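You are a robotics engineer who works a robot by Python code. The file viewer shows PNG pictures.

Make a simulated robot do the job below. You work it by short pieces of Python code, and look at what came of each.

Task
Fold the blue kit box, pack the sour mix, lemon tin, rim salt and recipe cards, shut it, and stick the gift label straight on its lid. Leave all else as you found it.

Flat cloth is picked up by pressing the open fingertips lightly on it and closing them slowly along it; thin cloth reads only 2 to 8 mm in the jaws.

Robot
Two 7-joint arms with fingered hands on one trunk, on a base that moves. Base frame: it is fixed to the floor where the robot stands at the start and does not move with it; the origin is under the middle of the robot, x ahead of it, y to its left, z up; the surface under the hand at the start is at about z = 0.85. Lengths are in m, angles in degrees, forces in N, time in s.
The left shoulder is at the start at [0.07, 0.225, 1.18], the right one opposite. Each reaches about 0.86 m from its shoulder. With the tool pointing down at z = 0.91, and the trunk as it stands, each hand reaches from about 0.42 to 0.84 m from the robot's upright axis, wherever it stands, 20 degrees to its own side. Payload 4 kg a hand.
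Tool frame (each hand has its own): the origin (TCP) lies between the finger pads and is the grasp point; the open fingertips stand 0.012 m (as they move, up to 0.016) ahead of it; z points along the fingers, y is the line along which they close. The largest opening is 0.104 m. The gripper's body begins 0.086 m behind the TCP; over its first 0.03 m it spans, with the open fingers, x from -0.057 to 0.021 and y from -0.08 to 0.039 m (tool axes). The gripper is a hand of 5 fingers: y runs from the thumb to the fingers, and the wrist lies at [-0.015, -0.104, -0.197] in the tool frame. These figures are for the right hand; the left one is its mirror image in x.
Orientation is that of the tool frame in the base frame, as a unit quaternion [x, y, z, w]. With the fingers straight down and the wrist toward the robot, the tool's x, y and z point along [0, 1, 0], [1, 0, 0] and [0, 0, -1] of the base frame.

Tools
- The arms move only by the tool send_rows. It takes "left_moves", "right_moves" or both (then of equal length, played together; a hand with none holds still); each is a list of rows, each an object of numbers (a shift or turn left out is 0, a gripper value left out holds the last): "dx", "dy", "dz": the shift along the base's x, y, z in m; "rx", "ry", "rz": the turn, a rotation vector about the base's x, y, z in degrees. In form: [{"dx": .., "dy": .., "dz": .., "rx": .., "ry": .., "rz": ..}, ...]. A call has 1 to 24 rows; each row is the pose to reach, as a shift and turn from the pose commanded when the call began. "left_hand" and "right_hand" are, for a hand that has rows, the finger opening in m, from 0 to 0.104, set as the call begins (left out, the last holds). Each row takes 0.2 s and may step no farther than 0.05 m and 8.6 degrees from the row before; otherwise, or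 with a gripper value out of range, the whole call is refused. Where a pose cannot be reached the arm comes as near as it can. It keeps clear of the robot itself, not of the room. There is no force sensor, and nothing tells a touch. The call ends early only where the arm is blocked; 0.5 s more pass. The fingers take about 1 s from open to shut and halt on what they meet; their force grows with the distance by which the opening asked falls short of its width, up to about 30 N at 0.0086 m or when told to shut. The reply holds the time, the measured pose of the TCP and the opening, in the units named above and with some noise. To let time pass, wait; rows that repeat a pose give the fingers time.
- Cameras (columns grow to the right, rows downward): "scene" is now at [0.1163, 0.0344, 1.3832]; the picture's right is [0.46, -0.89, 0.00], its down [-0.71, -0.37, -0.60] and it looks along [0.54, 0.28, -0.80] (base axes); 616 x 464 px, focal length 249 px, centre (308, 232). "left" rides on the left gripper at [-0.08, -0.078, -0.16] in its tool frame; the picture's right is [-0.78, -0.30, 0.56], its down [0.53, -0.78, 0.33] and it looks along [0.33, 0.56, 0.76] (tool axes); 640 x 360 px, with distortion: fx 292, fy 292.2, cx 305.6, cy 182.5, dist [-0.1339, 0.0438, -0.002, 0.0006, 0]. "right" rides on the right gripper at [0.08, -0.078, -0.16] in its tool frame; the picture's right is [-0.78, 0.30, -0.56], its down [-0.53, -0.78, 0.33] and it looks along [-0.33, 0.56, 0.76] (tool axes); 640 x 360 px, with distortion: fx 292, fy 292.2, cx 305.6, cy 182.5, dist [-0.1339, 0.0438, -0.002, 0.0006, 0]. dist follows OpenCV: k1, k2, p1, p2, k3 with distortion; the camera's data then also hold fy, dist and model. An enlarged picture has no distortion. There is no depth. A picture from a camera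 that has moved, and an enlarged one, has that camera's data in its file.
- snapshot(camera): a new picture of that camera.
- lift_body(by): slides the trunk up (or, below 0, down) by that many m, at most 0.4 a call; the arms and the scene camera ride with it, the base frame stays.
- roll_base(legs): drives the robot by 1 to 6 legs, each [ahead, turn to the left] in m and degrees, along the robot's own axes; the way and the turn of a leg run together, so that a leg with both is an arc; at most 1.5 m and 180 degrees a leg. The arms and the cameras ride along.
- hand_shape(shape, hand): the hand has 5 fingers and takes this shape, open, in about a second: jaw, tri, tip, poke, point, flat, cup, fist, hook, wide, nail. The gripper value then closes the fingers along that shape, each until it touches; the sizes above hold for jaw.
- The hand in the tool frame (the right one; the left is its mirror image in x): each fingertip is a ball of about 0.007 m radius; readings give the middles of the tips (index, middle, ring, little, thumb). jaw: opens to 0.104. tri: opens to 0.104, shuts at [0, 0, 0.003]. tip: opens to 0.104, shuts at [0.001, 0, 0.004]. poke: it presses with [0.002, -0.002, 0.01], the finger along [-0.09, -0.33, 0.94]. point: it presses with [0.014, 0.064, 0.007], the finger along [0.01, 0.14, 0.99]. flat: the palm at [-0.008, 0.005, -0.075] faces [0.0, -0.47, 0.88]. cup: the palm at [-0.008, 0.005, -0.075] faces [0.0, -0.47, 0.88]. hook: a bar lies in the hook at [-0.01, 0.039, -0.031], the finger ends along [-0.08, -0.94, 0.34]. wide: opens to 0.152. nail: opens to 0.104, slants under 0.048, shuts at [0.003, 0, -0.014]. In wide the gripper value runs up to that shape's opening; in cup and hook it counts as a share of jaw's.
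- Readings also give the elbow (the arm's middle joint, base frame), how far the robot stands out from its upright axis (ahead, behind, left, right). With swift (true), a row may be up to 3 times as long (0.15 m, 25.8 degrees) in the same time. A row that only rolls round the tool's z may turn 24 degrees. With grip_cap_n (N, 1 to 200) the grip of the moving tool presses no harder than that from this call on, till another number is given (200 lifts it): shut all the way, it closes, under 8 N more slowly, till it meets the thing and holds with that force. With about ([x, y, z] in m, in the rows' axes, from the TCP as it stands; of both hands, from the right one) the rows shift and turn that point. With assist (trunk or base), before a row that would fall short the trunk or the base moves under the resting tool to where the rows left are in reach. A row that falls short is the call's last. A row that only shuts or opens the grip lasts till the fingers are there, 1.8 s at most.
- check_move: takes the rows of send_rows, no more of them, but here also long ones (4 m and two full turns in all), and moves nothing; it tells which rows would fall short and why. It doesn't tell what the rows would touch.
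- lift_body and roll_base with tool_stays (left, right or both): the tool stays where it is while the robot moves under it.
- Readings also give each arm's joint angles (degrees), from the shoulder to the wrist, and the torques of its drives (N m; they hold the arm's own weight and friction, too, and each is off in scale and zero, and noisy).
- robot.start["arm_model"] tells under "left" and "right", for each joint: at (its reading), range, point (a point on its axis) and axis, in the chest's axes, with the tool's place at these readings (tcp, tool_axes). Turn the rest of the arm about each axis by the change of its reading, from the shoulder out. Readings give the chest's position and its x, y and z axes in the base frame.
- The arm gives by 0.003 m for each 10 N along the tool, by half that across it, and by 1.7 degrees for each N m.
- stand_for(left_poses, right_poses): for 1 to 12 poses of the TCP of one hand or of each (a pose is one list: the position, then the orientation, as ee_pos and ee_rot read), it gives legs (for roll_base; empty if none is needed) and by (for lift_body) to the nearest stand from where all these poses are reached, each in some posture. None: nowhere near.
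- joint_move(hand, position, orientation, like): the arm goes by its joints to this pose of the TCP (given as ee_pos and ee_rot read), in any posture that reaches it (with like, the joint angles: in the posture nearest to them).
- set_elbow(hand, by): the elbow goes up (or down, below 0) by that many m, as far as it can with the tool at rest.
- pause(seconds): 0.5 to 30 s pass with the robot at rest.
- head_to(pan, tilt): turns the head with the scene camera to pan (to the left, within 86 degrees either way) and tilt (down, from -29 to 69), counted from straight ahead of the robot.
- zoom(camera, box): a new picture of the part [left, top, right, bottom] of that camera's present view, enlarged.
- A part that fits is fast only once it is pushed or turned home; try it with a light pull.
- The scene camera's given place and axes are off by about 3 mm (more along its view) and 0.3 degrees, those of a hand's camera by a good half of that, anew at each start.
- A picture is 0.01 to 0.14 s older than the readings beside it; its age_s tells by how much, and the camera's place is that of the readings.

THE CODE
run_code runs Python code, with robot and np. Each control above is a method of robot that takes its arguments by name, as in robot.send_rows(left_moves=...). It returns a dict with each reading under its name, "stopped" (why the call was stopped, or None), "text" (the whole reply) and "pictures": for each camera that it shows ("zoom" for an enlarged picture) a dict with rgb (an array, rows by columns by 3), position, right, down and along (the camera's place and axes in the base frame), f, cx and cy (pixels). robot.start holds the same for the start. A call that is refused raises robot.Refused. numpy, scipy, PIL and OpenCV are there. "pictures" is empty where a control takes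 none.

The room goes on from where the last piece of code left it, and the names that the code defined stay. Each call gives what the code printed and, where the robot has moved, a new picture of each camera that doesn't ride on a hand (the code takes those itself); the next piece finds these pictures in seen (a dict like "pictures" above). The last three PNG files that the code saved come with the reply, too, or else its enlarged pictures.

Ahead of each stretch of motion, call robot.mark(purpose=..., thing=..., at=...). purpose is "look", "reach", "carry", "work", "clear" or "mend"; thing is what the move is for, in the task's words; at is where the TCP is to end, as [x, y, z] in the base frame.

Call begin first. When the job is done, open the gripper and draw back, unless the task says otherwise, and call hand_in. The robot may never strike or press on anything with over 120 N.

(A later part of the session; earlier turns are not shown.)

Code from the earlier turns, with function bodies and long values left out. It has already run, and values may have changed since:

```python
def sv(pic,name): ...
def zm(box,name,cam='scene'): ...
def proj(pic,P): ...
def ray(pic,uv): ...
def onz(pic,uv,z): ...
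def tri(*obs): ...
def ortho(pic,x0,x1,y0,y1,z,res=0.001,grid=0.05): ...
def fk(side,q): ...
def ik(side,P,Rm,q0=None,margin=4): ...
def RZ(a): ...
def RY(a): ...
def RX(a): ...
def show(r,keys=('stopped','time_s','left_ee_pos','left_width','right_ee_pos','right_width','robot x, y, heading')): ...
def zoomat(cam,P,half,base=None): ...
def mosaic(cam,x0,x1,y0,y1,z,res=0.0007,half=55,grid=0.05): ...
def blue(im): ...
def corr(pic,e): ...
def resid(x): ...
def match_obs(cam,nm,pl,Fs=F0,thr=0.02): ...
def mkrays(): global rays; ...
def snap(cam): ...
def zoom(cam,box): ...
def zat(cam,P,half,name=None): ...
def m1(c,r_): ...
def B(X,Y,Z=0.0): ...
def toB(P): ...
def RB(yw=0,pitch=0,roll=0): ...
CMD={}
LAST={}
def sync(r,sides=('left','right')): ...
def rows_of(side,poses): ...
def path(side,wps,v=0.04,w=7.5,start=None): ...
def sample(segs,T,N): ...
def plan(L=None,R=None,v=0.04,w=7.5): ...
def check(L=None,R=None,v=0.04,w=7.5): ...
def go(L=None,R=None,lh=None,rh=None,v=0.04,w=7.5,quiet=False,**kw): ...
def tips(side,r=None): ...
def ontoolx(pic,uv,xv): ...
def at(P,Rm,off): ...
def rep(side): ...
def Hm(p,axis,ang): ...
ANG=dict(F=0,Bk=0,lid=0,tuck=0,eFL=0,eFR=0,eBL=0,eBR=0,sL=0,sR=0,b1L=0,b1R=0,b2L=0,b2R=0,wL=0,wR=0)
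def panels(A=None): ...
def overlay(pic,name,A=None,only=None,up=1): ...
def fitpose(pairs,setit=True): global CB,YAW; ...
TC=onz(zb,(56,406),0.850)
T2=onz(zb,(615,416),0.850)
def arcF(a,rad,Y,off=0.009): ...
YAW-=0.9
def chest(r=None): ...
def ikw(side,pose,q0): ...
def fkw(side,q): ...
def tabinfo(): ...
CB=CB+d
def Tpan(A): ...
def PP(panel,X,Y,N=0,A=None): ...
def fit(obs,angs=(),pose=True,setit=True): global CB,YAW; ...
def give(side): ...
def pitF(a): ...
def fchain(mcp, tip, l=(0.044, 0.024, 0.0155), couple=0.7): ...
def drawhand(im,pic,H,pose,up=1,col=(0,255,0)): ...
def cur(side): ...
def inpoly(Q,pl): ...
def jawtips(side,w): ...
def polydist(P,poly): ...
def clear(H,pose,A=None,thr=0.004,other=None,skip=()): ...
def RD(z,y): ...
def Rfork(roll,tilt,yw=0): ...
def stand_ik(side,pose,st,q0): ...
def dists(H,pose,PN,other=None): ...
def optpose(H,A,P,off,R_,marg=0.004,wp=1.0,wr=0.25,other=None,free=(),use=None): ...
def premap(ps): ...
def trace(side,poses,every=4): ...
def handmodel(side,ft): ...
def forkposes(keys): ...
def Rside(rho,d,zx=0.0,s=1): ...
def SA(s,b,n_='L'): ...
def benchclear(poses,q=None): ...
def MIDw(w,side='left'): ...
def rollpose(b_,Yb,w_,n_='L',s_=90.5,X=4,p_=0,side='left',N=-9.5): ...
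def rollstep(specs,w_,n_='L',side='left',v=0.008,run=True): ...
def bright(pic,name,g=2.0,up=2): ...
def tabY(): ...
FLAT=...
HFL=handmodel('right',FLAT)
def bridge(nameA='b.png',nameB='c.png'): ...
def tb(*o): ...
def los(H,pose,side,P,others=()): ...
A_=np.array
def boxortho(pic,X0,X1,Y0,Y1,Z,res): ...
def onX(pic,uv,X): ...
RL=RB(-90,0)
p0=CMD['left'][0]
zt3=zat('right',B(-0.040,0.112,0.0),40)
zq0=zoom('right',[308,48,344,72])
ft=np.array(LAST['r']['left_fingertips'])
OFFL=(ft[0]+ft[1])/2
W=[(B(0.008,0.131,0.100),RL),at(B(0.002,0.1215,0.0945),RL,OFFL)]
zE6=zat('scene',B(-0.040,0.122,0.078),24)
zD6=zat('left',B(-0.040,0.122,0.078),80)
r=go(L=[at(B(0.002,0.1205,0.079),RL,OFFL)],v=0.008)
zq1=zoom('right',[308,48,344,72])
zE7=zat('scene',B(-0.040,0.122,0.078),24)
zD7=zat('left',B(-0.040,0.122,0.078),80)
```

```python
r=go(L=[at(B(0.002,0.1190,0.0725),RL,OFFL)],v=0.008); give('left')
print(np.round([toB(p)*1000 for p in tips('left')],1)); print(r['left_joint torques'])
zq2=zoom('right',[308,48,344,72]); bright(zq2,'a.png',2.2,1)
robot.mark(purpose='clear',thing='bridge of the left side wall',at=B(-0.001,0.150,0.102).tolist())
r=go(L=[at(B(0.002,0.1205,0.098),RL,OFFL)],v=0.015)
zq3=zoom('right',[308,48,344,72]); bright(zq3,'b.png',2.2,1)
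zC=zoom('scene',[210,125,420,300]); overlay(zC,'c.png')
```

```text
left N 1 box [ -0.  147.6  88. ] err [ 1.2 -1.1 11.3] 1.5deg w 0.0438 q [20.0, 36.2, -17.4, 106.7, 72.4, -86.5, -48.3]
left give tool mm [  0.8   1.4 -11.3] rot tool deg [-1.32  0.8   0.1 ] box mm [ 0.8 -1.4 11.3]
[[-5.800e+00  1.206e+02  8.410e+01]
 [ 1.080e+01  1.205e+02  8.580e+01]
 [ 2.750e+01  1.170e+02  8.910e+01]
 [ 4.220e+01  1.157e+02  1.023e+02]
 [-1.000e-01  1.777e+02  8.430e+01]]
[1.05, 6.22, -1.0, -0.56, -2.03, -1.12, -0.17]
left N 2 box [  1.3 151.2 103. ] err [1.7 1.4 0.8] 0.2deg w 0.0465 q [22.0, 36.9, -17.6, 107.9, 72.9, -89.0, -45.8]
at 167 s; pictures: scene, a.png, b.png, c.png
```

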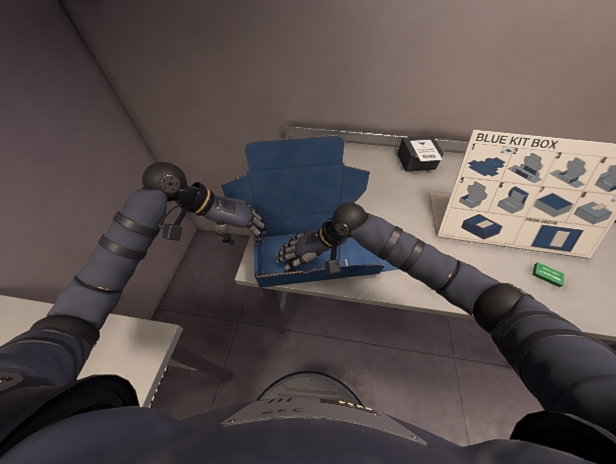

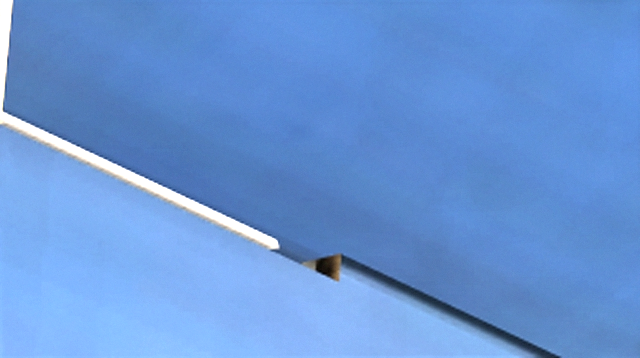

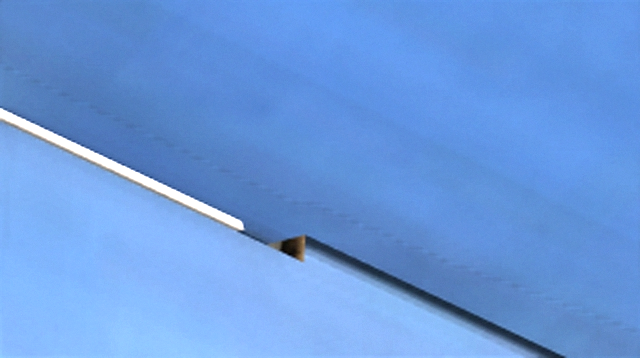

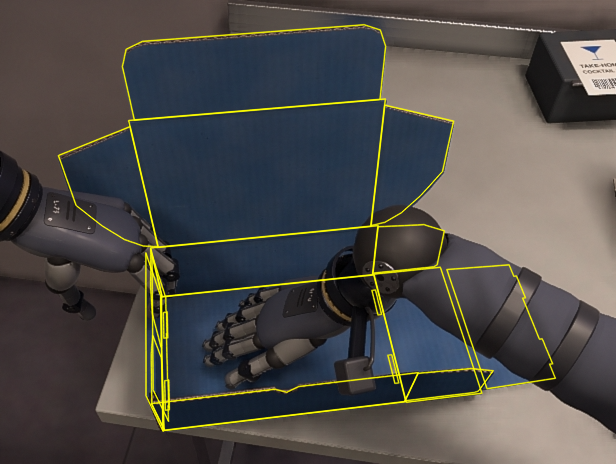

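```python
ANG.update(sL=90,b1L=88,b2L=92)
print({k:v for k,v in LAST['r'].items() if k not in('text','pictures')})
print([(j['range']) for j in robot.start['arm_model']['right']['joints']] if 'joints' in robot.start['arm_model']['right'] else robot.start['arm_model']['right'])
```

```text
{'stopped': None, 'time_s': 166.8, 'left_ee_pos': [0.1956, 0.5169, 0.955], 'left_ee_rot': [0.983, 0.184, 0.001, 0.0], 'left_width': 0.0465, 'left_shape': 'wide', 'left_fingertips': [[-0.0054, 0.0299, 0.0032], [0.011, 0.0329, 0.0048], [0.0276, 0.0305, 0.0], [0.0425, 0.0321, -0.013], [-0.0002, -0.0302, 0.003]], 'left_joint angles': [22.0, 36.9, -17.6, 107.9, 72.9, -89.0, -45.8], 'left_joint torques': [11.37, 5.29, 4.55, 4.87, 0.62, 0.45, 0.11], 'left_elbow': [-0.1085, 0.6917, 1.0372], 'right_ee_pos': [0.2179, 0.3393, 0.8573], 'right_ee_rot': [0.004, 0.996, -0.086, 0.002], 'right_width': 0.0961, 'right_shape': 'flat', 'right_fingertips': [[0.0127, 0.0959, -0.0247], [-0.0099, 0.1063, -0.0189], [-0.0322, 0.0982, -0.0242], [-0.0554, 0.0751, -0.0349], [0.0411, 0.0577, -0.0462]], 'right_joint angles': [41.6, 19.4, -63.9, 93.7, 54.0, -70.8, -20.0], 'right_joint torques': [9.68, 1.11, 2.1, 1.23, -0.23, -1.22, -0.1], 'right_elbow': [0.1175, -0.0198, 1.0488], "left joints allow a turn about the tool's z of": [160.0, -140.0], 'trunk travel left (down, up)': [-0.774, 0.166], 'robot x, y, heading': [-0.2229, 0.2451, 10.0], 'stands out': [0.526, 0.27, 0.496, 0.391], 'chest position': [-0.2233, 0.2462, 1.2794], 'chest axes': [[0.9852, 0.1713, 0.0007], [-0.1713, 0.9852, 0.0001], [-0.0007, -0.0002, 1.0]], 'head pan, tilt': [4.0, 53.9]}
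{'at': [92.21, 16.93, -72.01, 99.67, -122.11, 100.72, -105.7], 'range': [[-66.0, 170.0], [-23.0, 147.0], [-147.0, 147.0], [2.0, 144.0], [-164.0, 164.0], [-115.0, 115.0], [-172.0, 172.0]], 'point': [[0.0697, -0.1552, 0.0001], [0.0697, -0.2252, 0.0], [0.1643, -0.254, 0.0037], [0.3904, -0.3031, 0.0187], [0.4201, -0.2119, 0.0511], [0.4413, -0.0126, 0.1162], [0.4744, -0.0126, 0.0723]], 'axis': [[0.0, -1.0, -0.0002], [0.0389, 0.0002, -0.9992], [0.9559, -0.2912, 0.0371], [-0.1268, -0.2957, 0.9468], [0.1003, 0.9458, 0.3088], [-0.7685, 0.2708, -0.5798], [0.6023, 0.0001, -0.7983]], 'slides': [False, False, False, False, False, False, False], 'tcp': [0.5458, 0.0025, -0.081], 'tool_axes': [[0.0001, 1.0, 0.0003], [1.0, -0.0001, 0.0006], [0.0006, 0.0003, -1.0]]}
at 167 s; pictures: none, as the robot has not moved
```

```python
def frame(c,y):
    class F:
        def __enter__(s):
            global CB,YAW; s.o=(CB.copy(),YAW); CB=np.array([c[0],c[1],0.852]); YAW=y
        def __exit__(s,*a):
            global CB,YAW; CB,YAW=s.o
    return F()
GP=np.array([0.0,0.1215,0.045])
g0=(B(*GP),RB(-90,0))
def tgt(c,y):
    with frame(c,y): 
        tabinfo(); a,b=toB(TC),toB(T2); print('edge X at Y=124,-124,-205,-287',[round(1000*(a[0]+(b[0]-a[0])*(Y-a[1])/(b[1]-a[1]))) for Y in(0.124,-0.124,-0.205,-0.287)]); return (B(*GP),RB(-90,0))
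g1=tgt((0.209,0.376),-2)
WL=[(B(0,0.126,0.100),RB(-90,0)),g0,g1]
P=plan(WL,None); q=trace('left',P['left'],2)
check(L=WL)
WR=[at(B(0.005,0.04,0.075),RB(70,-12),FLAT[1]),at(B(-0.02,-0.05,0.135),RB(65,-8),FLAT[1])]
for p in WR: print(clear(HFL,p,{},0.01))
print(np.round(CMD['right'][0],3),np.round(WR[-1][0],3))
with frame((0.209,0.376),-2):
    R_=RD((0.35,0.85,-0.42),(1,-0.3,0.05)); ps=at(PP('eBR',128,-184,-9,{'eBR':-8}),R_,jawtips('right',0.06)[0]); print(np.round(ps[0],3),ikw('right',ps,LAST['r']['right_joint angles']))
```

```text
table corner [-83. 157.  -2.] front pt [ -40. -197.   -2.] left pt [ 90. 180.  -2.]
edge X at Y=124,-124,-205,-287 [-79, -48, -39, -29]
1 [ 20.  33. -22. 104.  68. -84. -48.] 0.0
3 [ 24.  32. -24.  97.  72. -87. -60.] 0.0
5 [ 29.  31. -28.  90.  76. -93. -72.] 0.0
6 rows; every row is in reach
left fingertips at the last pose, as now bent (base frame): [[0.207, 0.468, 0.893], [0.224, 0.465, 0.892], [0.241, 0.467, 0.897], [0.255, 0.464, 0.91], [0.215, 0.528, 0.894]]


[0.216 0.335 0.851] [0.231 0.215 0.982]
[0.271 0.199 0.889] (array([ -3.57988842,  42.23354421, -41.265523  , 110.91632383,
       132.77810699,  27.86842252, -26.69352532]), np.float64(0.0003459642994370273))
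at 167 s; pictures: scene
```

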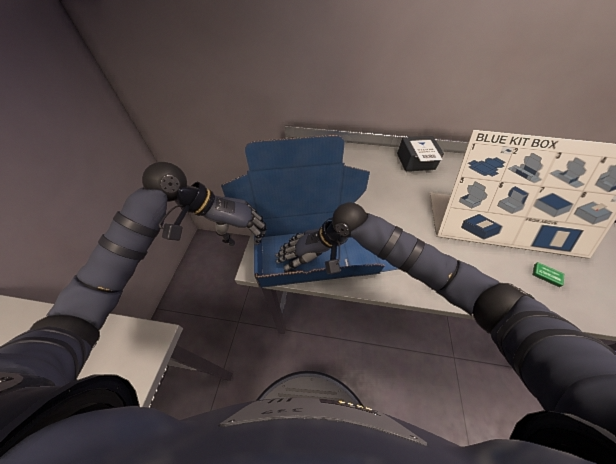

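```python
wE=0.06; JT=jawtips('right',wE); HJ=handmodel('right',JT)
def lerp(a,b,t): return np.array(a,float)*(1-t)+np.array(b,float)*t
def earB(phi,z0=(0.25,0.70,-0.66),z1=(0.05,0.72,-0.68),y=(1,-0.25,0.08),h=44,r_=60):
    t=np.clip(phi/137,0,1); A={'eBR':phi}; return at(PP('eBR',82+h,-(123+r_),-9,A),RD(lerp(z0,z1,t),y),JT[0]),A
def earF(phi,z0=(0.12,0.68,-0.72),z1=(0,0.70,-0.70),y=(1,-0.2,0.15),h=44,r_=60):
    t=np.clip(phi/137,0,1); A={'eFR':phi,'eBR':88}; return at(PP('eFR',-(82+h),-(123+r_),-9,A),RD(lerp(z0,z1,t),y),JT[4]),A
with frame((0.209,0.376),-2):
    q=LAST['r']['right_joint angles']
    for f in (earB,earF):
        for phi in(-10,20,50,80,110,137):
            ps,A=f(phi); q,e=ikw('right',ps,q); print(phi,np.round(toB(ps[0])*1000),np.round(q),round(e,2),clear(HJ,ps,A,0.006))
```

```text
-10 [  69. -178.   36.] [-15.   9.  -7. 117.  15. -39.  49.] 0.0 eBR:i2=-4 eBR:m3=-2 eBR:i3=0 eBR:m2=1 eBR:r3=1 eBR:i1=4
20 [  38. -181.   41.] [-20.  10.  -7. 122.  15. -41.  49.] 0.0 eBR:i3=1 eBR:m3=4 eBR:i2=5
50 [  10. -168.   45.] [-23.  10.  -9. 126.  14. -43.  49.] 0.0 eBR:i3=1
80 [  -7. -143.   48.] [-23.   7. -12. 127.  11. -46.  49.] 0.0 eBR:i3=1
110 [  -9. -113.   50.] [-20.   4. -15. 126.   9. -50.  49.] 0.0 eBR:i3=1
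137 [  3. -88.  49.] [-15.   2. -17. 123.   9. -54.  49.] 0.0 eBR:i3=1 eBR:i2=2
-10 [ -68. -187.   46.] [-37.  15.  -9. 135.  14. -39.  46.] 0.0 eFR:t3=0 eFR:t2=3
20 [ -37. -188.   49.] [-30.  17.  -8. 132.  18. -43.  47.] 0.0 eFR:t3=0
50 [  -9. -174.   51.] [-23.  17. -10. 129.  20. -47.  48.] 0.0 eFR:t3=0
80 [   8. -147.   52.] [-17.  14. -13. 126.  19. -51.  48.] 0.0 eFR:t3=0
110 [  10. -115.   51.] [-13.  11. -16. 124.  16. -53.  48.] 0.0 eBR:i2=-9 eBR:m3=-5 eBR:m2=-4 eBR:i3=-3 eFR:t3=0 eBR:i1=0 eBR:r3=4
137 [ -1. -88.  50.] [-13.   7. -19. 123.  13. -54.  49.] 0.0 eBR:r2=-10 eBR:m1=-10 eBR:m2=-7 eBR:r3=-4 eBR:l3=-2 eFR:t3=0 eBR:r1=1 eBR:i1=3
at 167 s; pictures: none, as the robot has not moved
```

```python
FLL=FLAT*[-1,1,1]; HFLL=handmodel('left',FLL)
with frame((0.209,0.376),-2):
    q=LAST['r']['left_joint angles']
    for yw,pt,X,Y in [(-70,-12,0.012,-0.01),(-70,-22,0.012,-0.01),(-70,-28,0.012,0.0),(-62,-25,0.02,0.0),(-75,-25,0.01,-0.005)]:
        ps=at(B(X,Y,0.006),RB(yw,pt),FLL[1]); q2,e=ikw('left',ps,q)
        print(yw,pt,X,Y,np.round(q2),round(e,2),clear(HFLL,ps,{},0.02,skip=('base',)),los(HFLL,ps,'left',B(-0.03,-0.119,0))[:3])
```

```text
-70 -12 0.012 -0.01 [ 20.  30. -32. 105.  54. -87. -44.] 0.0 table:m3=2 table:r3=7 table:i3=8 table:m2=18 iL:palm=19 (array([-125.,  101.,  181.]), np.float64(0.3), 32)
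-70 -22 0.012 -0.01 [ 26.  27. -38. 106.  48. -96. -37.] 0.0 table:m3=2 table:r3=8 table:i3=9 (array([-114.,   70.,  204.]), np.float64(0.291), 34)
-70 -28 0.012 0.0 [  30.   26.  -41.  105.   46. -102.  -34.] 0.0 table:m3=2 table:r3=9 table:i3=10 (array([-107.,   60.,  216.]), np.float64(0.291), 37)
-62 -25 0.02 0.0 [ 27.  27. -38. 107.  45. -99. -28.] 0.0 table:m3=2 table:r3=9 table:i3=9 (array([-111.,   52.,  210.]), np.float64(0.283), 37)
-75 -25 0.01 -0.005 [ 30.  27. -40. 104.  49. -99. -40.] 0.0 table:m3=2 table:r3=9 table:i3=9 (array([-106.,   76.,  210.]), np.float64(0.296), 36)
at 167 s; pictures: none, as the robot has not moved
```

```python
with frame((0.209,0.376),-2):
    RW=(B(0.02,-0.30,0.13),RD((0.25,0.70,-0.66),(1,-0.25,0.08)))
WR=[at(B(0.005,0.04,0.075),RB(70,-12),FLAT[1]),at(B(-0.02,-0.05,0.145),RB(58,-8,-8),FLAT[1]),(RW[0]+[0,0,0.03],RW[1])]
for p in plan(None,WR)['right']: 
    c=clear(HFL,p,{},0.008)
    if c: print(c)
print(np.round(RW[0],3)); check(R=WR)
robot.mark(purpose='reach',thing='left wall of the blue kit box',at=g0[0].tolist())
r=go(L=[(CMD['left'][0]+[0,0,0.002],RB(-90,0),0.001),(B(0,0.126,0.100),RB(-90,0),0.012),(g0[0],g0[1],0.015)],R=WR)
r=go(L=[g0],lh=0.0); rep('left')
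```

```text
[0.219 0.075 0.982]
20 rows; every row is in reach
right fingertips at the last pose, as now bent (base frame): [[0.306, 0.038, 1.047], [0.315, 0.025, 1.028], [0.303, 0.009, 1.014], [0.275, -0.007, 1.003], [0.267, 0.053, 1.08]]
left N 20 box [  1.4 121.2  45.2] err [1.4 0.2 0.2] 0.3deg w 0.0458 q [19.9, 32.7, -22.9, 102.4, 67.1, -82.5, -49.3]
right N 20 box [-137.1 -267.5  161.5] err [0.3 1.  1.5] 0.3deg w 0.0961 q [-35.2, 43.6, 13.3, 141.7, 29.1, -40.8, 74.2]
left N 1 box [  1.5 121.1  45.2] err [1.5 0.2 0.2] 0.1deg w 0.0015 q [19.9, 32.7, -22.8, 102.4, 67.2, -82.5, -49.4]
left tips box [[-4.7, 112.6, 41.1], [-1.4, 131.4, 42.3]] tool [[-0.0061, 0.0085, 0.0041], [-0.0029, -0.0103, 0.0029]] tq [11.0, 4.11, 4.68, 5.4, 0.68, 0.59, 0.04]
at 174 s; pictures: scene
```

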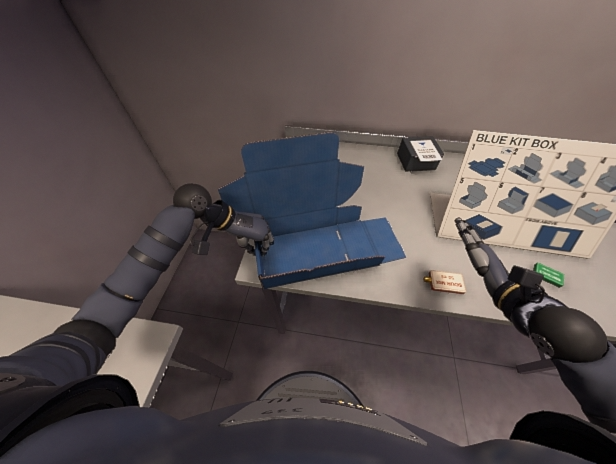

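```python
zC=zoom('scene',[210,125,480,310]); overlay(zC,'c.png',up=2)
zL=snap('left'); overlay(zL,'a.png',up=2)
```

```text
at 174 s; pictures: c.png, a.png
```

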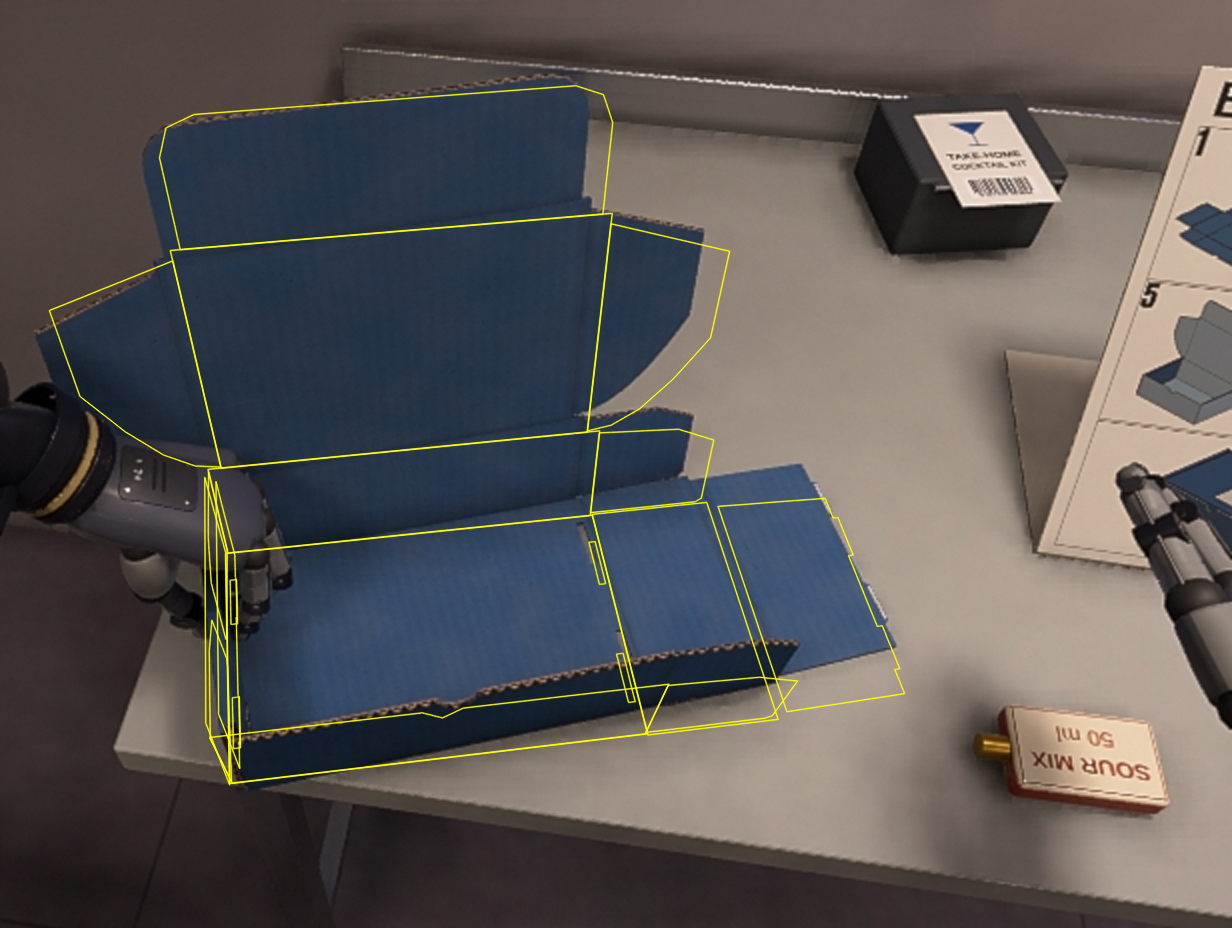

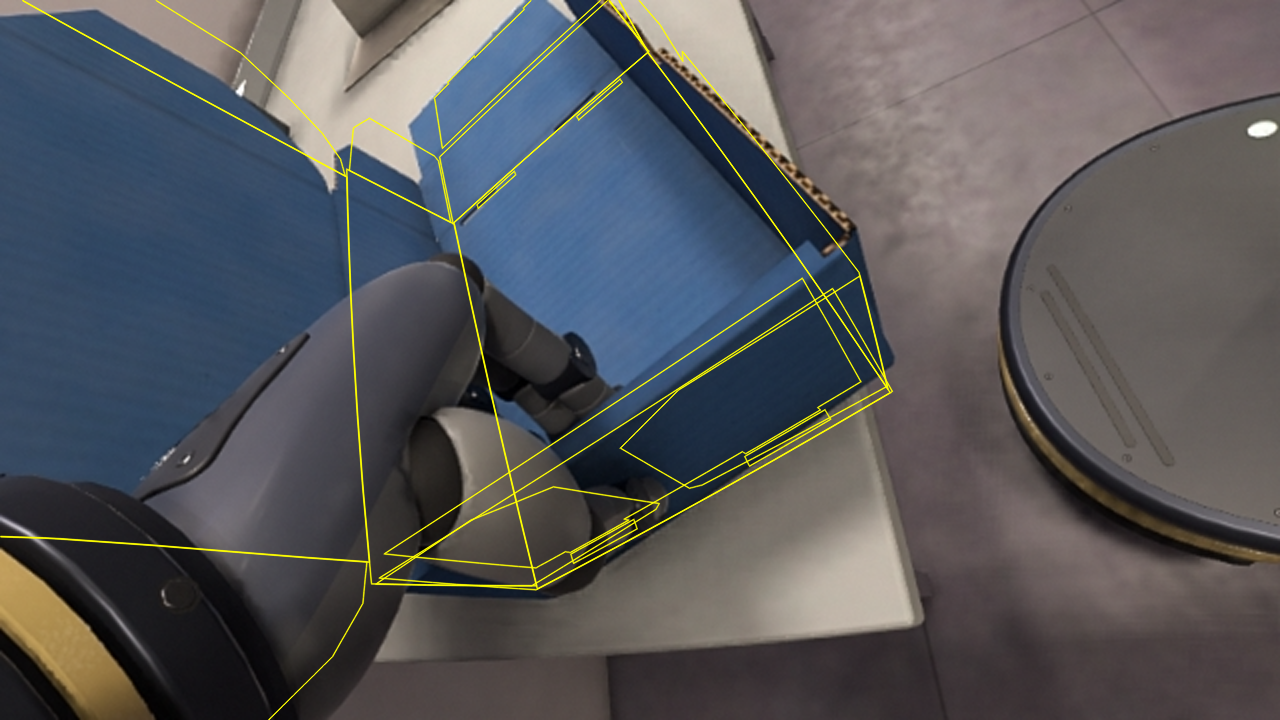

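```python
obs=[(zC,A_([802,464.])/2,'iR',(76,-287)),(zC,A_([896,646.])/2,'iR',(-76,-287)),(zC,A_([243,786.])/2,'sL',(-83,124.5)),(zC,A_([577,523.])/2,'base',(60.3,-116.3)),(zC,A_([589,198.])/2,'lid',(320,-115)),(zC,A_([156,260.])/2,'lid',(320,115))]
fit(obs,['lid'])
for nm,uv,z in [('cap tip',(974,745),0.862),('flask FL',(1010,795),0.87),('flask BL',(1001,708),0.87),('flask BR',(1153,716),0.87),('flask FR',(1169,804),0.87),('board corner',(1038,553),0.851)]: print(nm,np.round(onz(zC,A_(uv)/2,z),3))
gp=toB(CMD['left'][0]); gR=RZ(-YAW)@CMD['left'][1]; Y0=YAW; C0=CB.copy()
WL=[]
for t in (0.33,0.66,1.0):
    yw=Y0+(-2-Y0)*t
    with frame((0.209,0.376),-2): pend=B(*gp)
    WL.append((CMD['left'][0]*(1-t)+pend*t,RZ(yw)@gR))
print(np.round(gp,4),np.round(WL[-1][0],3)); check(L=WL); trace('left',WL,1)
```

```text
pose [ 0.2573  0.3772 26.1556] {'lid': np.float64(3.1)} res [-0.5 -0.  -0.6  0.6  0.9  0.5 -1.4 -0.3  1.4 -0.1  0.  -0.6]
cap tip [0.252 0.043 0.862]
flask FL [0.22  0.027 0.87 ]
flask BL [0.275 0.03  0.87 ]
flask BR [ 0.292 -0.056  0.87 ]
flask FR [ 0.236 -0.059  0.87 ]
board corner [ 0.412 -0.005  0.851]
[0.0024 0.123  0.045 ] [0.216 0.499 0.897]
4 rows; every row is in reach
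left fingertips at the last pose, as now bent (base frame): [[0.209, 0.492, 0.893], [0.225, 0.491, 0.894], [0.243, 0.491, 0.897], [0.258, 0.49, 0.91], [0.216, 0.51, 0.894]]
0 [ 24.  32. -25.  98.  71. -86. -59.] 0.0
1 [ 27.  31. -27.  93.  75. -91. -68.] 0.0
2 [ 31.  30. -29.  88.  77. -96. -77.] 0.0
at 174 s; pictures: scene
```

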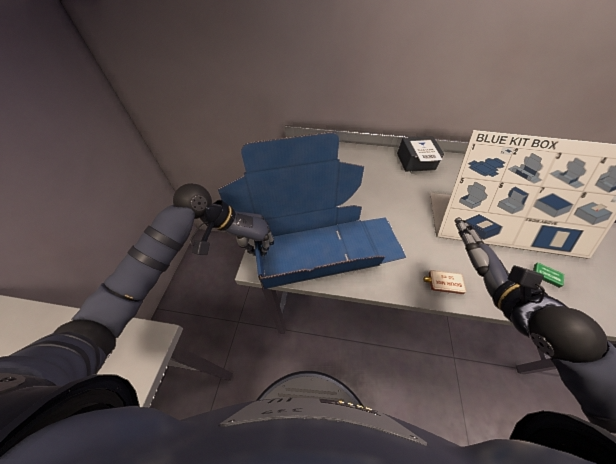

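```python
robot.mark(purpose='carry',thing='blue kit box',at=WL[-1][0].tolist())
r=go(L=WL,w=4.5); give('left')
CB=np.array([0.209,0.376,0.852]); YAW=-2.0
zC=zoom('scene',[210,125,480,330]); overlay(zC,'c.png',up=2)
```

```text
left N 7 box [ 17.2 125.7  45.2] err [ 1.6 -1.2  0.2] 0.3deg w 0.0013 q [31.7, 30.8, -29.7, 87.6, 77.8, -95.0, -76.4]
left give tool mm [ 1.7  1.  -0.2] rot tool deg [-0.24 -0.1  -0.2 ] box mm [ 0.9 -1.7  0.2]
at 175 s; pictures: scene, c.png
```

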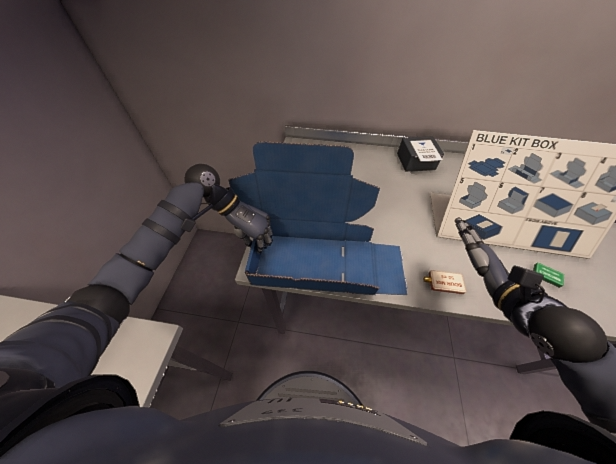

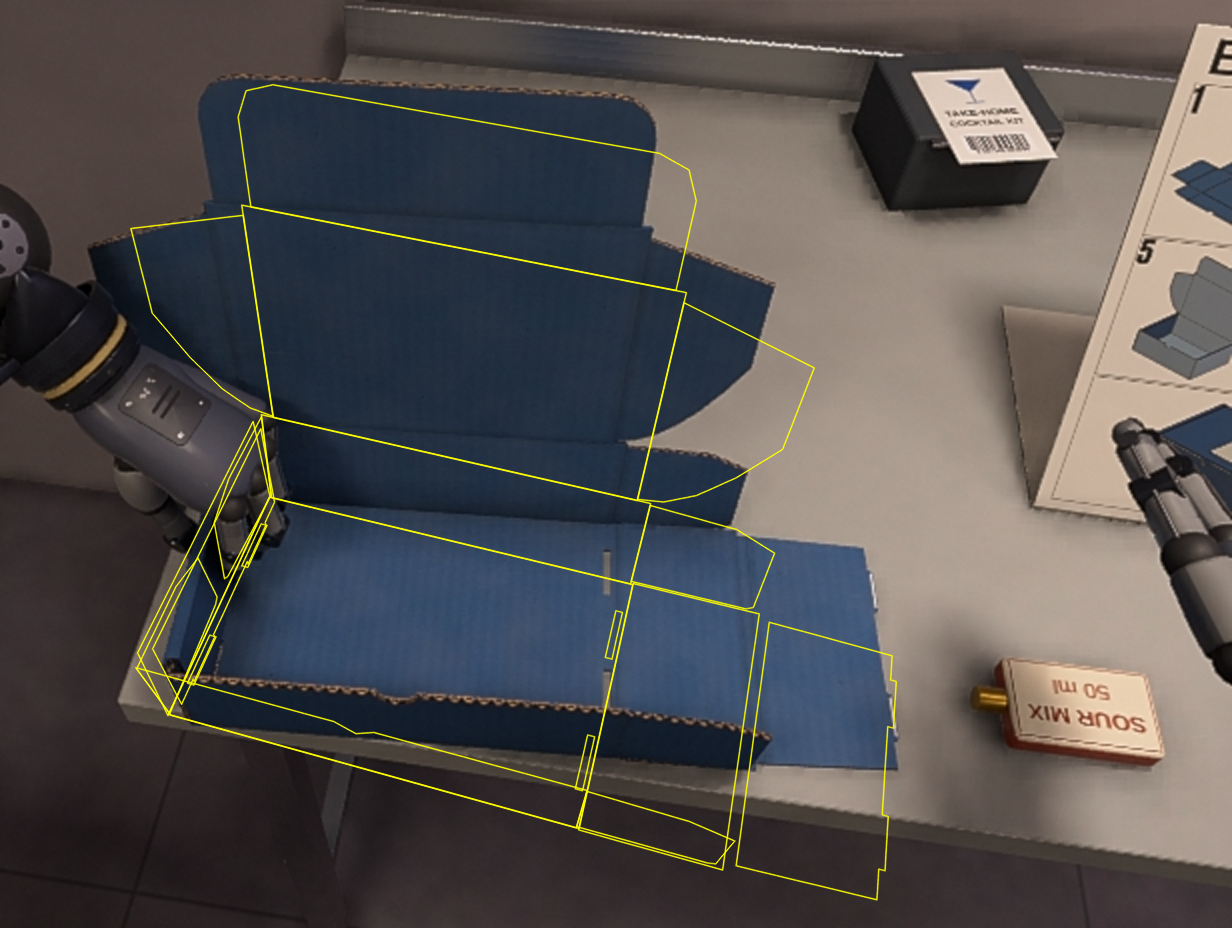

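```python
obs=[(zC,A_([864,548.])/2,'iR',(76,-287)),(zC,A_([897,769.])/2,'iR',(-76,-287)),(zC,A_([603,550.])/2,'base',(60.3,-116.3)),(zC,A_([603,595.])/2,'base',(26.3,-116.3)),(zC,A_([653,228.])/2,'lid',(320,-115)),(zC,A_([204,202.])/2,'lid',(320,115)),(zC,A_([165,660.])/2,'sL',(-83,204))]
fit(obs,['lid'])
gp=toB(CMD['left'][0]); gR=RZ(-YAW)@CMD['left'][1]; print(np.round(gp,4))
HLc=handmodel('left',np.array(LAST['r']['left_fingertips'])); print(clear(HLc,CMD['left'],{},0.03,skip=('sL','iL','eFL','eBL','base')))
with frame((0.195,0.374),1.5): tgt((0.195,0.374),1.5); pend=B(*gp); Re=RZ(YAW)@gR
WL=[(pend,Re)]; print(np.round(pend,3)); check(L=WL); trace('left',WL,1)
```

```text
pose [0.2315 0.3771 8.9353] {'lid': np.float64(3.4)} res [-0.2  0.2  0.1  0.4 -0.3 -0.6 -0.6 -0.7 -0.2  0.3  0.8  0.   0.4  0.6]
[0.0034 0.1227 0.045 ]
wL:cuff=25 wL:palm=29
table corner [-59. 164.  -2.] front pt [ -37. -193.   -2.] left pt [115. 176.  -2.]
edge X at Y=124,-124,-205,-287 [-57, -42, -37, -32]
[0.195 0.497 0.897]
1 rows; every row is in reach
left fingertips at the last pose, as now bent (base frame): [[0.188, 0.49, 0.892], [0.205, 0.489, 0.894], [0.222, 0.488, 0.898], [0.236, 0.486, 0.91], [0.196, 0.508, 0.895]]
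0 [ 31.  32. -31.  91.  79. -98. -80.] 0.0
at 175 s; pictures: scene
```

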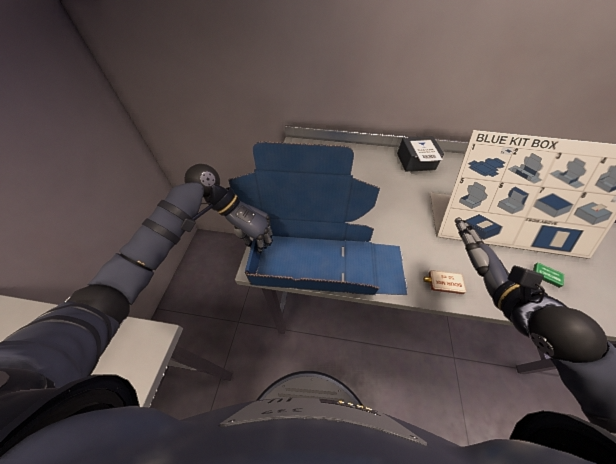

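```python
WL=[(pend,RZ(-2)@Re)]
robot.mark(purpose='carry',thing='blue kit box',at=pend.tolist())
r=go(L=WL,w=3,v=0.008)
CB=np.array([0.195,0.374,0.852]); YAW=1.5
zC=zoom('scene',[210,125,480,330]); overlay(zC,'c.png',up=2)
```

```text
left N 4 box [-16.4 124.7  45.2] err [0.7 1.1 0.2] 0.4deg w 0.0005 q [31.5, 31.8, -31.5, 89.6, 79.6, -98.6, -82.2]
at 176 s; pictures: scene, c.png
```

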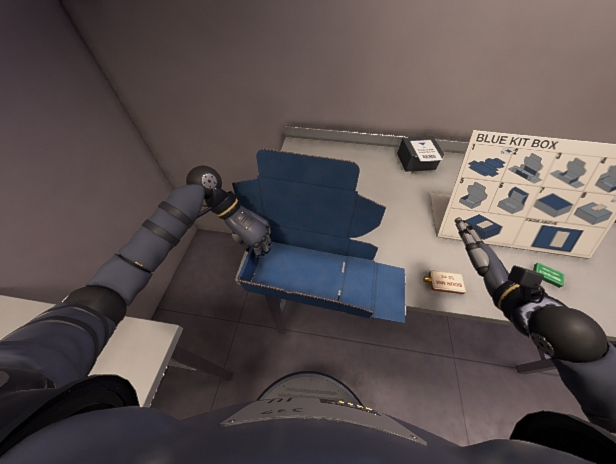

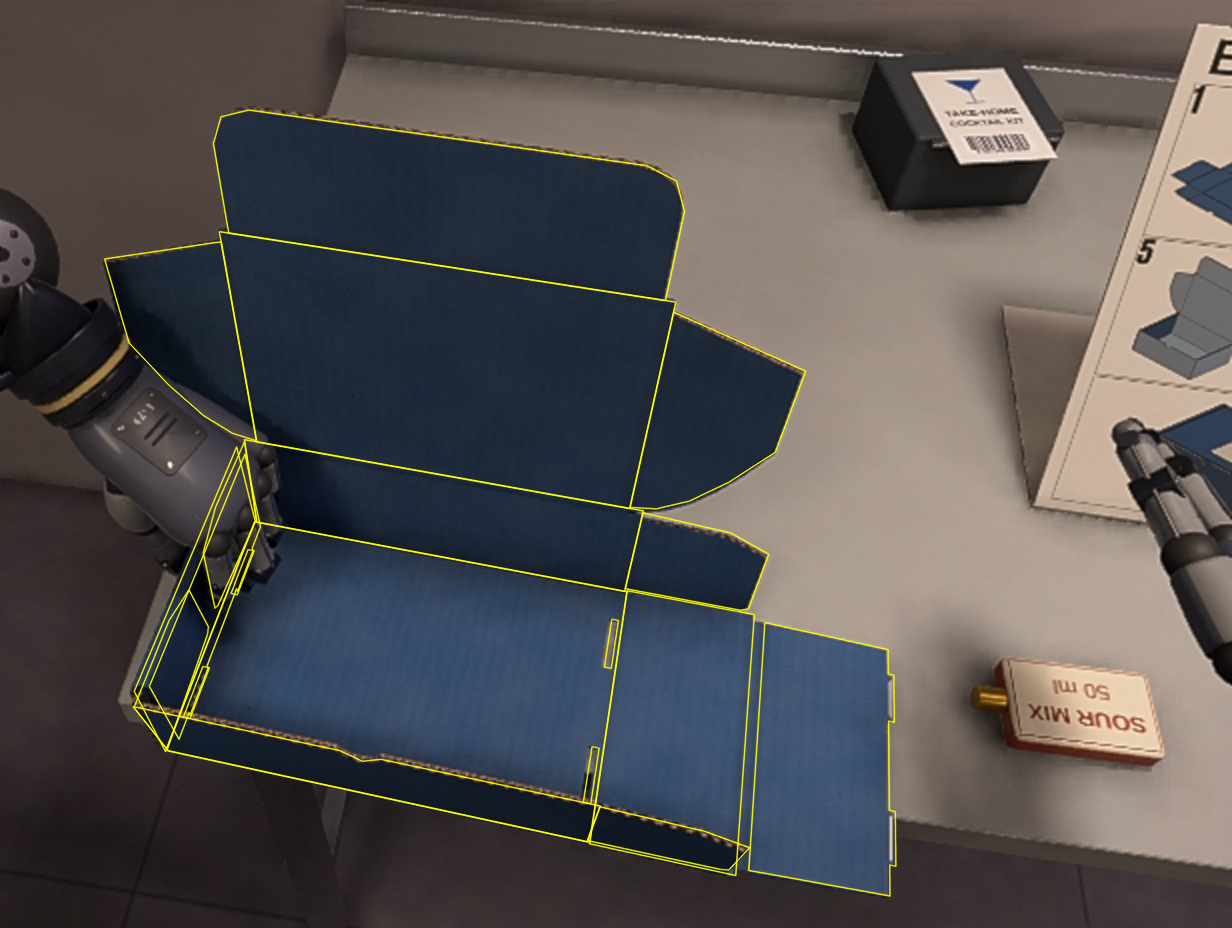

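```python
RH=RB(-70,-15)
pre=at(B(0.012,-0.012,0.095),RH,FLL[1]); print(np.round(toB(pre[0])*1000))
robot.mark(purpose='clear',thing='left wall of the blue kit box',at=pre[0].tolist())
p0=CMD['left'][0]
r=go(L=[(p0+[0,0,0.004],CMD['left'][1],0.002),(p0+[-0.003,0,0.062],RB(-98,0)),pre],lh=0.04)
r=robot.hand_shape(shape='flat',hand='left'); LAST['r']=r
r=robot.hand_shape(shape='jaw',hand='right'); LAST['r']=r
print(r['left_fingertips'])
hold=at(B(0.012,-0.010,-0.012),RH,FLL[1])
s0,A=earB(-8,y=(1,-0.32,0.08)); s0=(s0[0]+RZ(YAW)@[0.010,0,0],s0[1])
a0=(s0[0]+RZ(YAW)@[-0.002,-0.055,0.035],s0[1])
for p in plan(None,[a0,s0],v=0.01)['right']:
    c=clear(HJ,p,{},0.006)
    if c: print(c)
robot.mark(purpose='reach',thing='right back ear of the blue kit box',at=s0[0].tolist())
r=go(L=[(at(B(0.012,-0.010,0.02),RH,FLL[1])[0],RH,0.025),(hold[0],RH,0.012)],R=[a0,(s0[0],s0[1],0.022)],rh=wE); give('left')
zC=zoom('scene',[210,125,480,330]); overlay(zC,'c.png',up=2)
zR=snap('right'); overlay(zR,'a.png',up=2)
```

```text
[-35.  85. 103.]
left N 8 box [-33.8  85.4 102.4] err [ 1.3  0.  -0.4] 0.4deg w 0.0385 q [28.0, 32.4, -32.5, 118.4, 58.6, -99.2, -26.6]
[[-0.012, 0.0951, -0.0243], [0.0101, 0.1062, -0.0194], [0.0321, 0.0976, -0.024], [0.0551, 0.0751, -0.0368], [-0.04, 0.0567, -0.0466]]
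left N 7 box [-32.4  84.8   4.1] err [ 2.7 -2.6  8.3] 3.7deg w 0.096 q [17.7, 32.8, -34.3, 109.5, 52.7, -82.5, -37.7]
right N 7 box [  78.5 -179.4   39.4] err [ 1.2 -2.1  2. ] 0.5deg w 0.061 q [-10.4, 22.7, -15.9, 116.5, 10.7, -39.0, 67.7]
left give tool mm [ 1.6  1.1 -8.9] rot tool deg [-3.43  1.24 -0.22] box mm [ 2.7 -2.6  8.3]
at 183 s; pictures: scene, c.png, a.png
```

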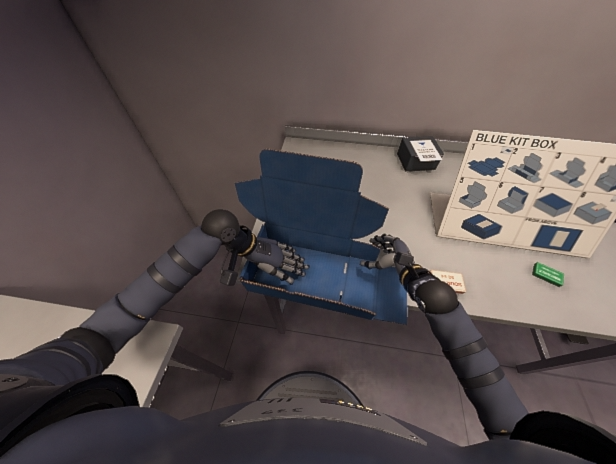

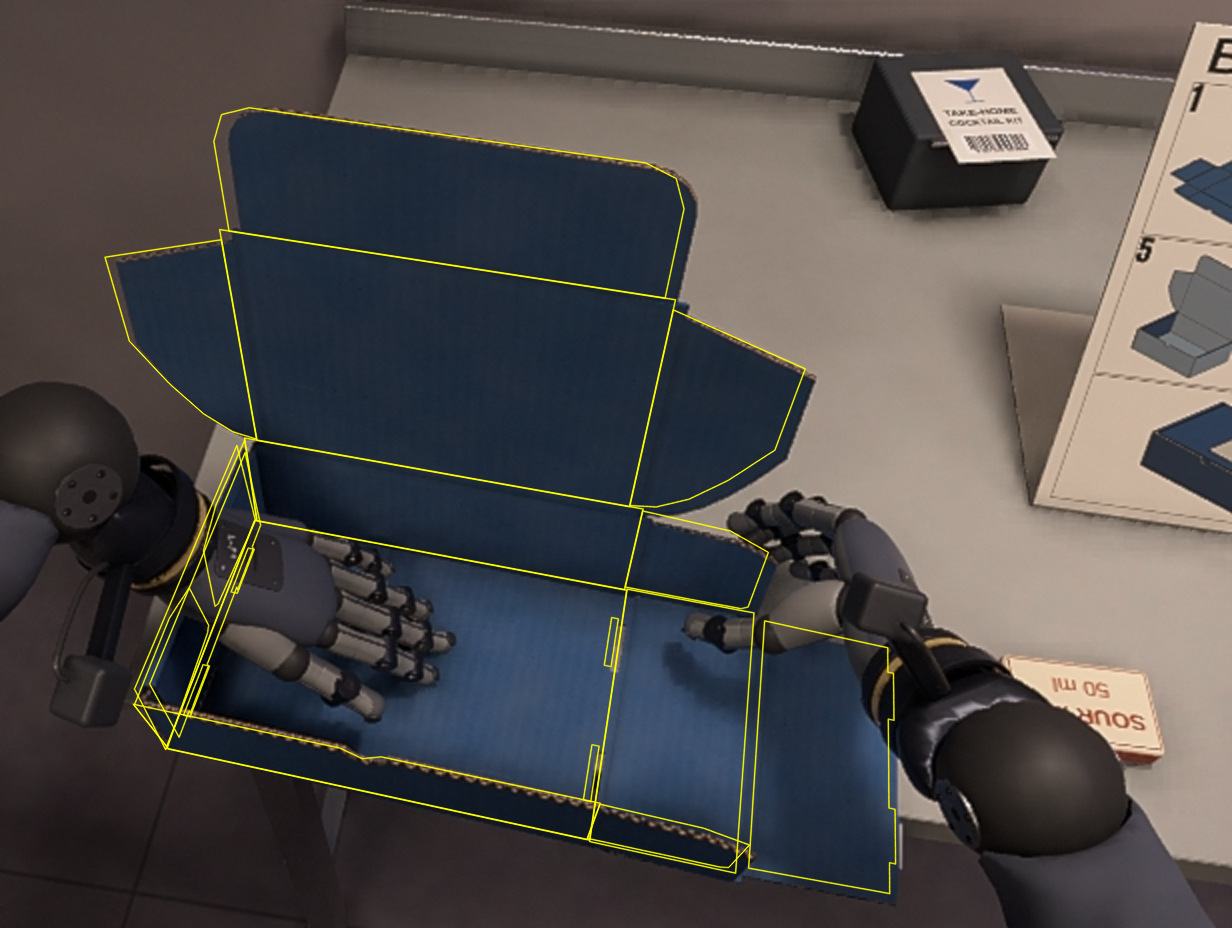

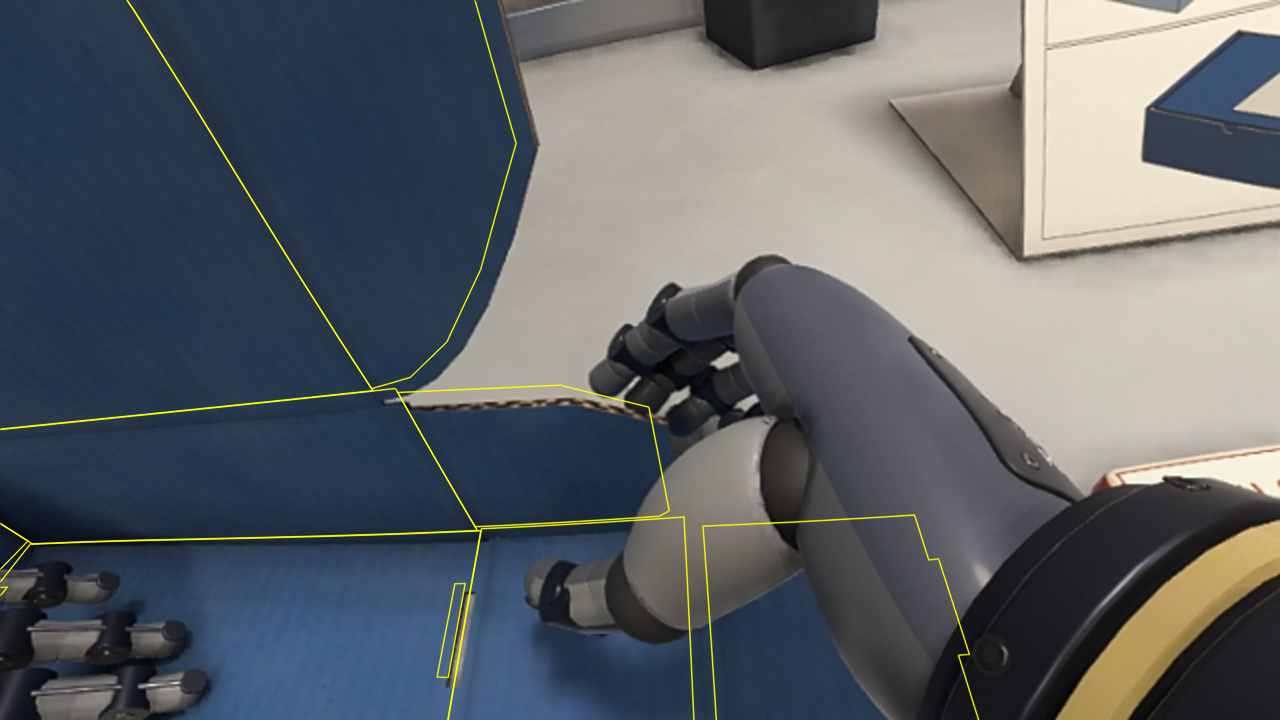

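```python
obs=[(zC,A_([897,903.])/2,'iR',(-76,-287)),(zC,A_([690,303.])/2,'lid',(320,-115)),(zC,A_([234,231.])/2,'lid',(320,115)),(zR,A_([466,593.])/2,'base',(60.3,-116.3)),(zR,A_([447,687.])/2,'base',(26.3,-116.3)),(zC,A_([736,880.])/2,'sR',(-83,-204))]
fit(obs,['lid'])
W=[earB(p,y=(1,-0.32+0.1*max(p,0)/137,0.08))[0] for p in (0,15,30,45,60,75,90,105,120,135)]
robot.mark(purpose='work',thing='right back ear of the blue kit box',at=W[-1][0].tolist())
r=go(R=W,v=0.018); give('right')
zC=zoom('scene',[210,125,480,330]); overlay(zC,'c.png',{'eBR':135},up=2)
zR=snap('right'); overlay(zR,'a.png',{'eBR':135},up=2)
```

```text
pose [0.1942 0.369  0.678 ] {'lid': np.float64(2.7)} res [-0.6  0.9 -1.   0.5 -0.4 -0.9 -0.4 -1.  -0.1 -0.6  2.1  0.8]
right N 9 box [  3.5 -90.6  49.8] err [ 1.9 -0.4  0.9] 0.4deg w 0.061 q [-11.5, 18.6, -25.6, 124.1, 8.8, -49.3, 65.4]
right give tool mm [ 0.5  1.9 -0.8] rot tool deg [-0.14  0.28 -0.18] box mm [ 1.9 -0.4  0.9]
at 186 s; pictures: scene, c.png, a.png
```

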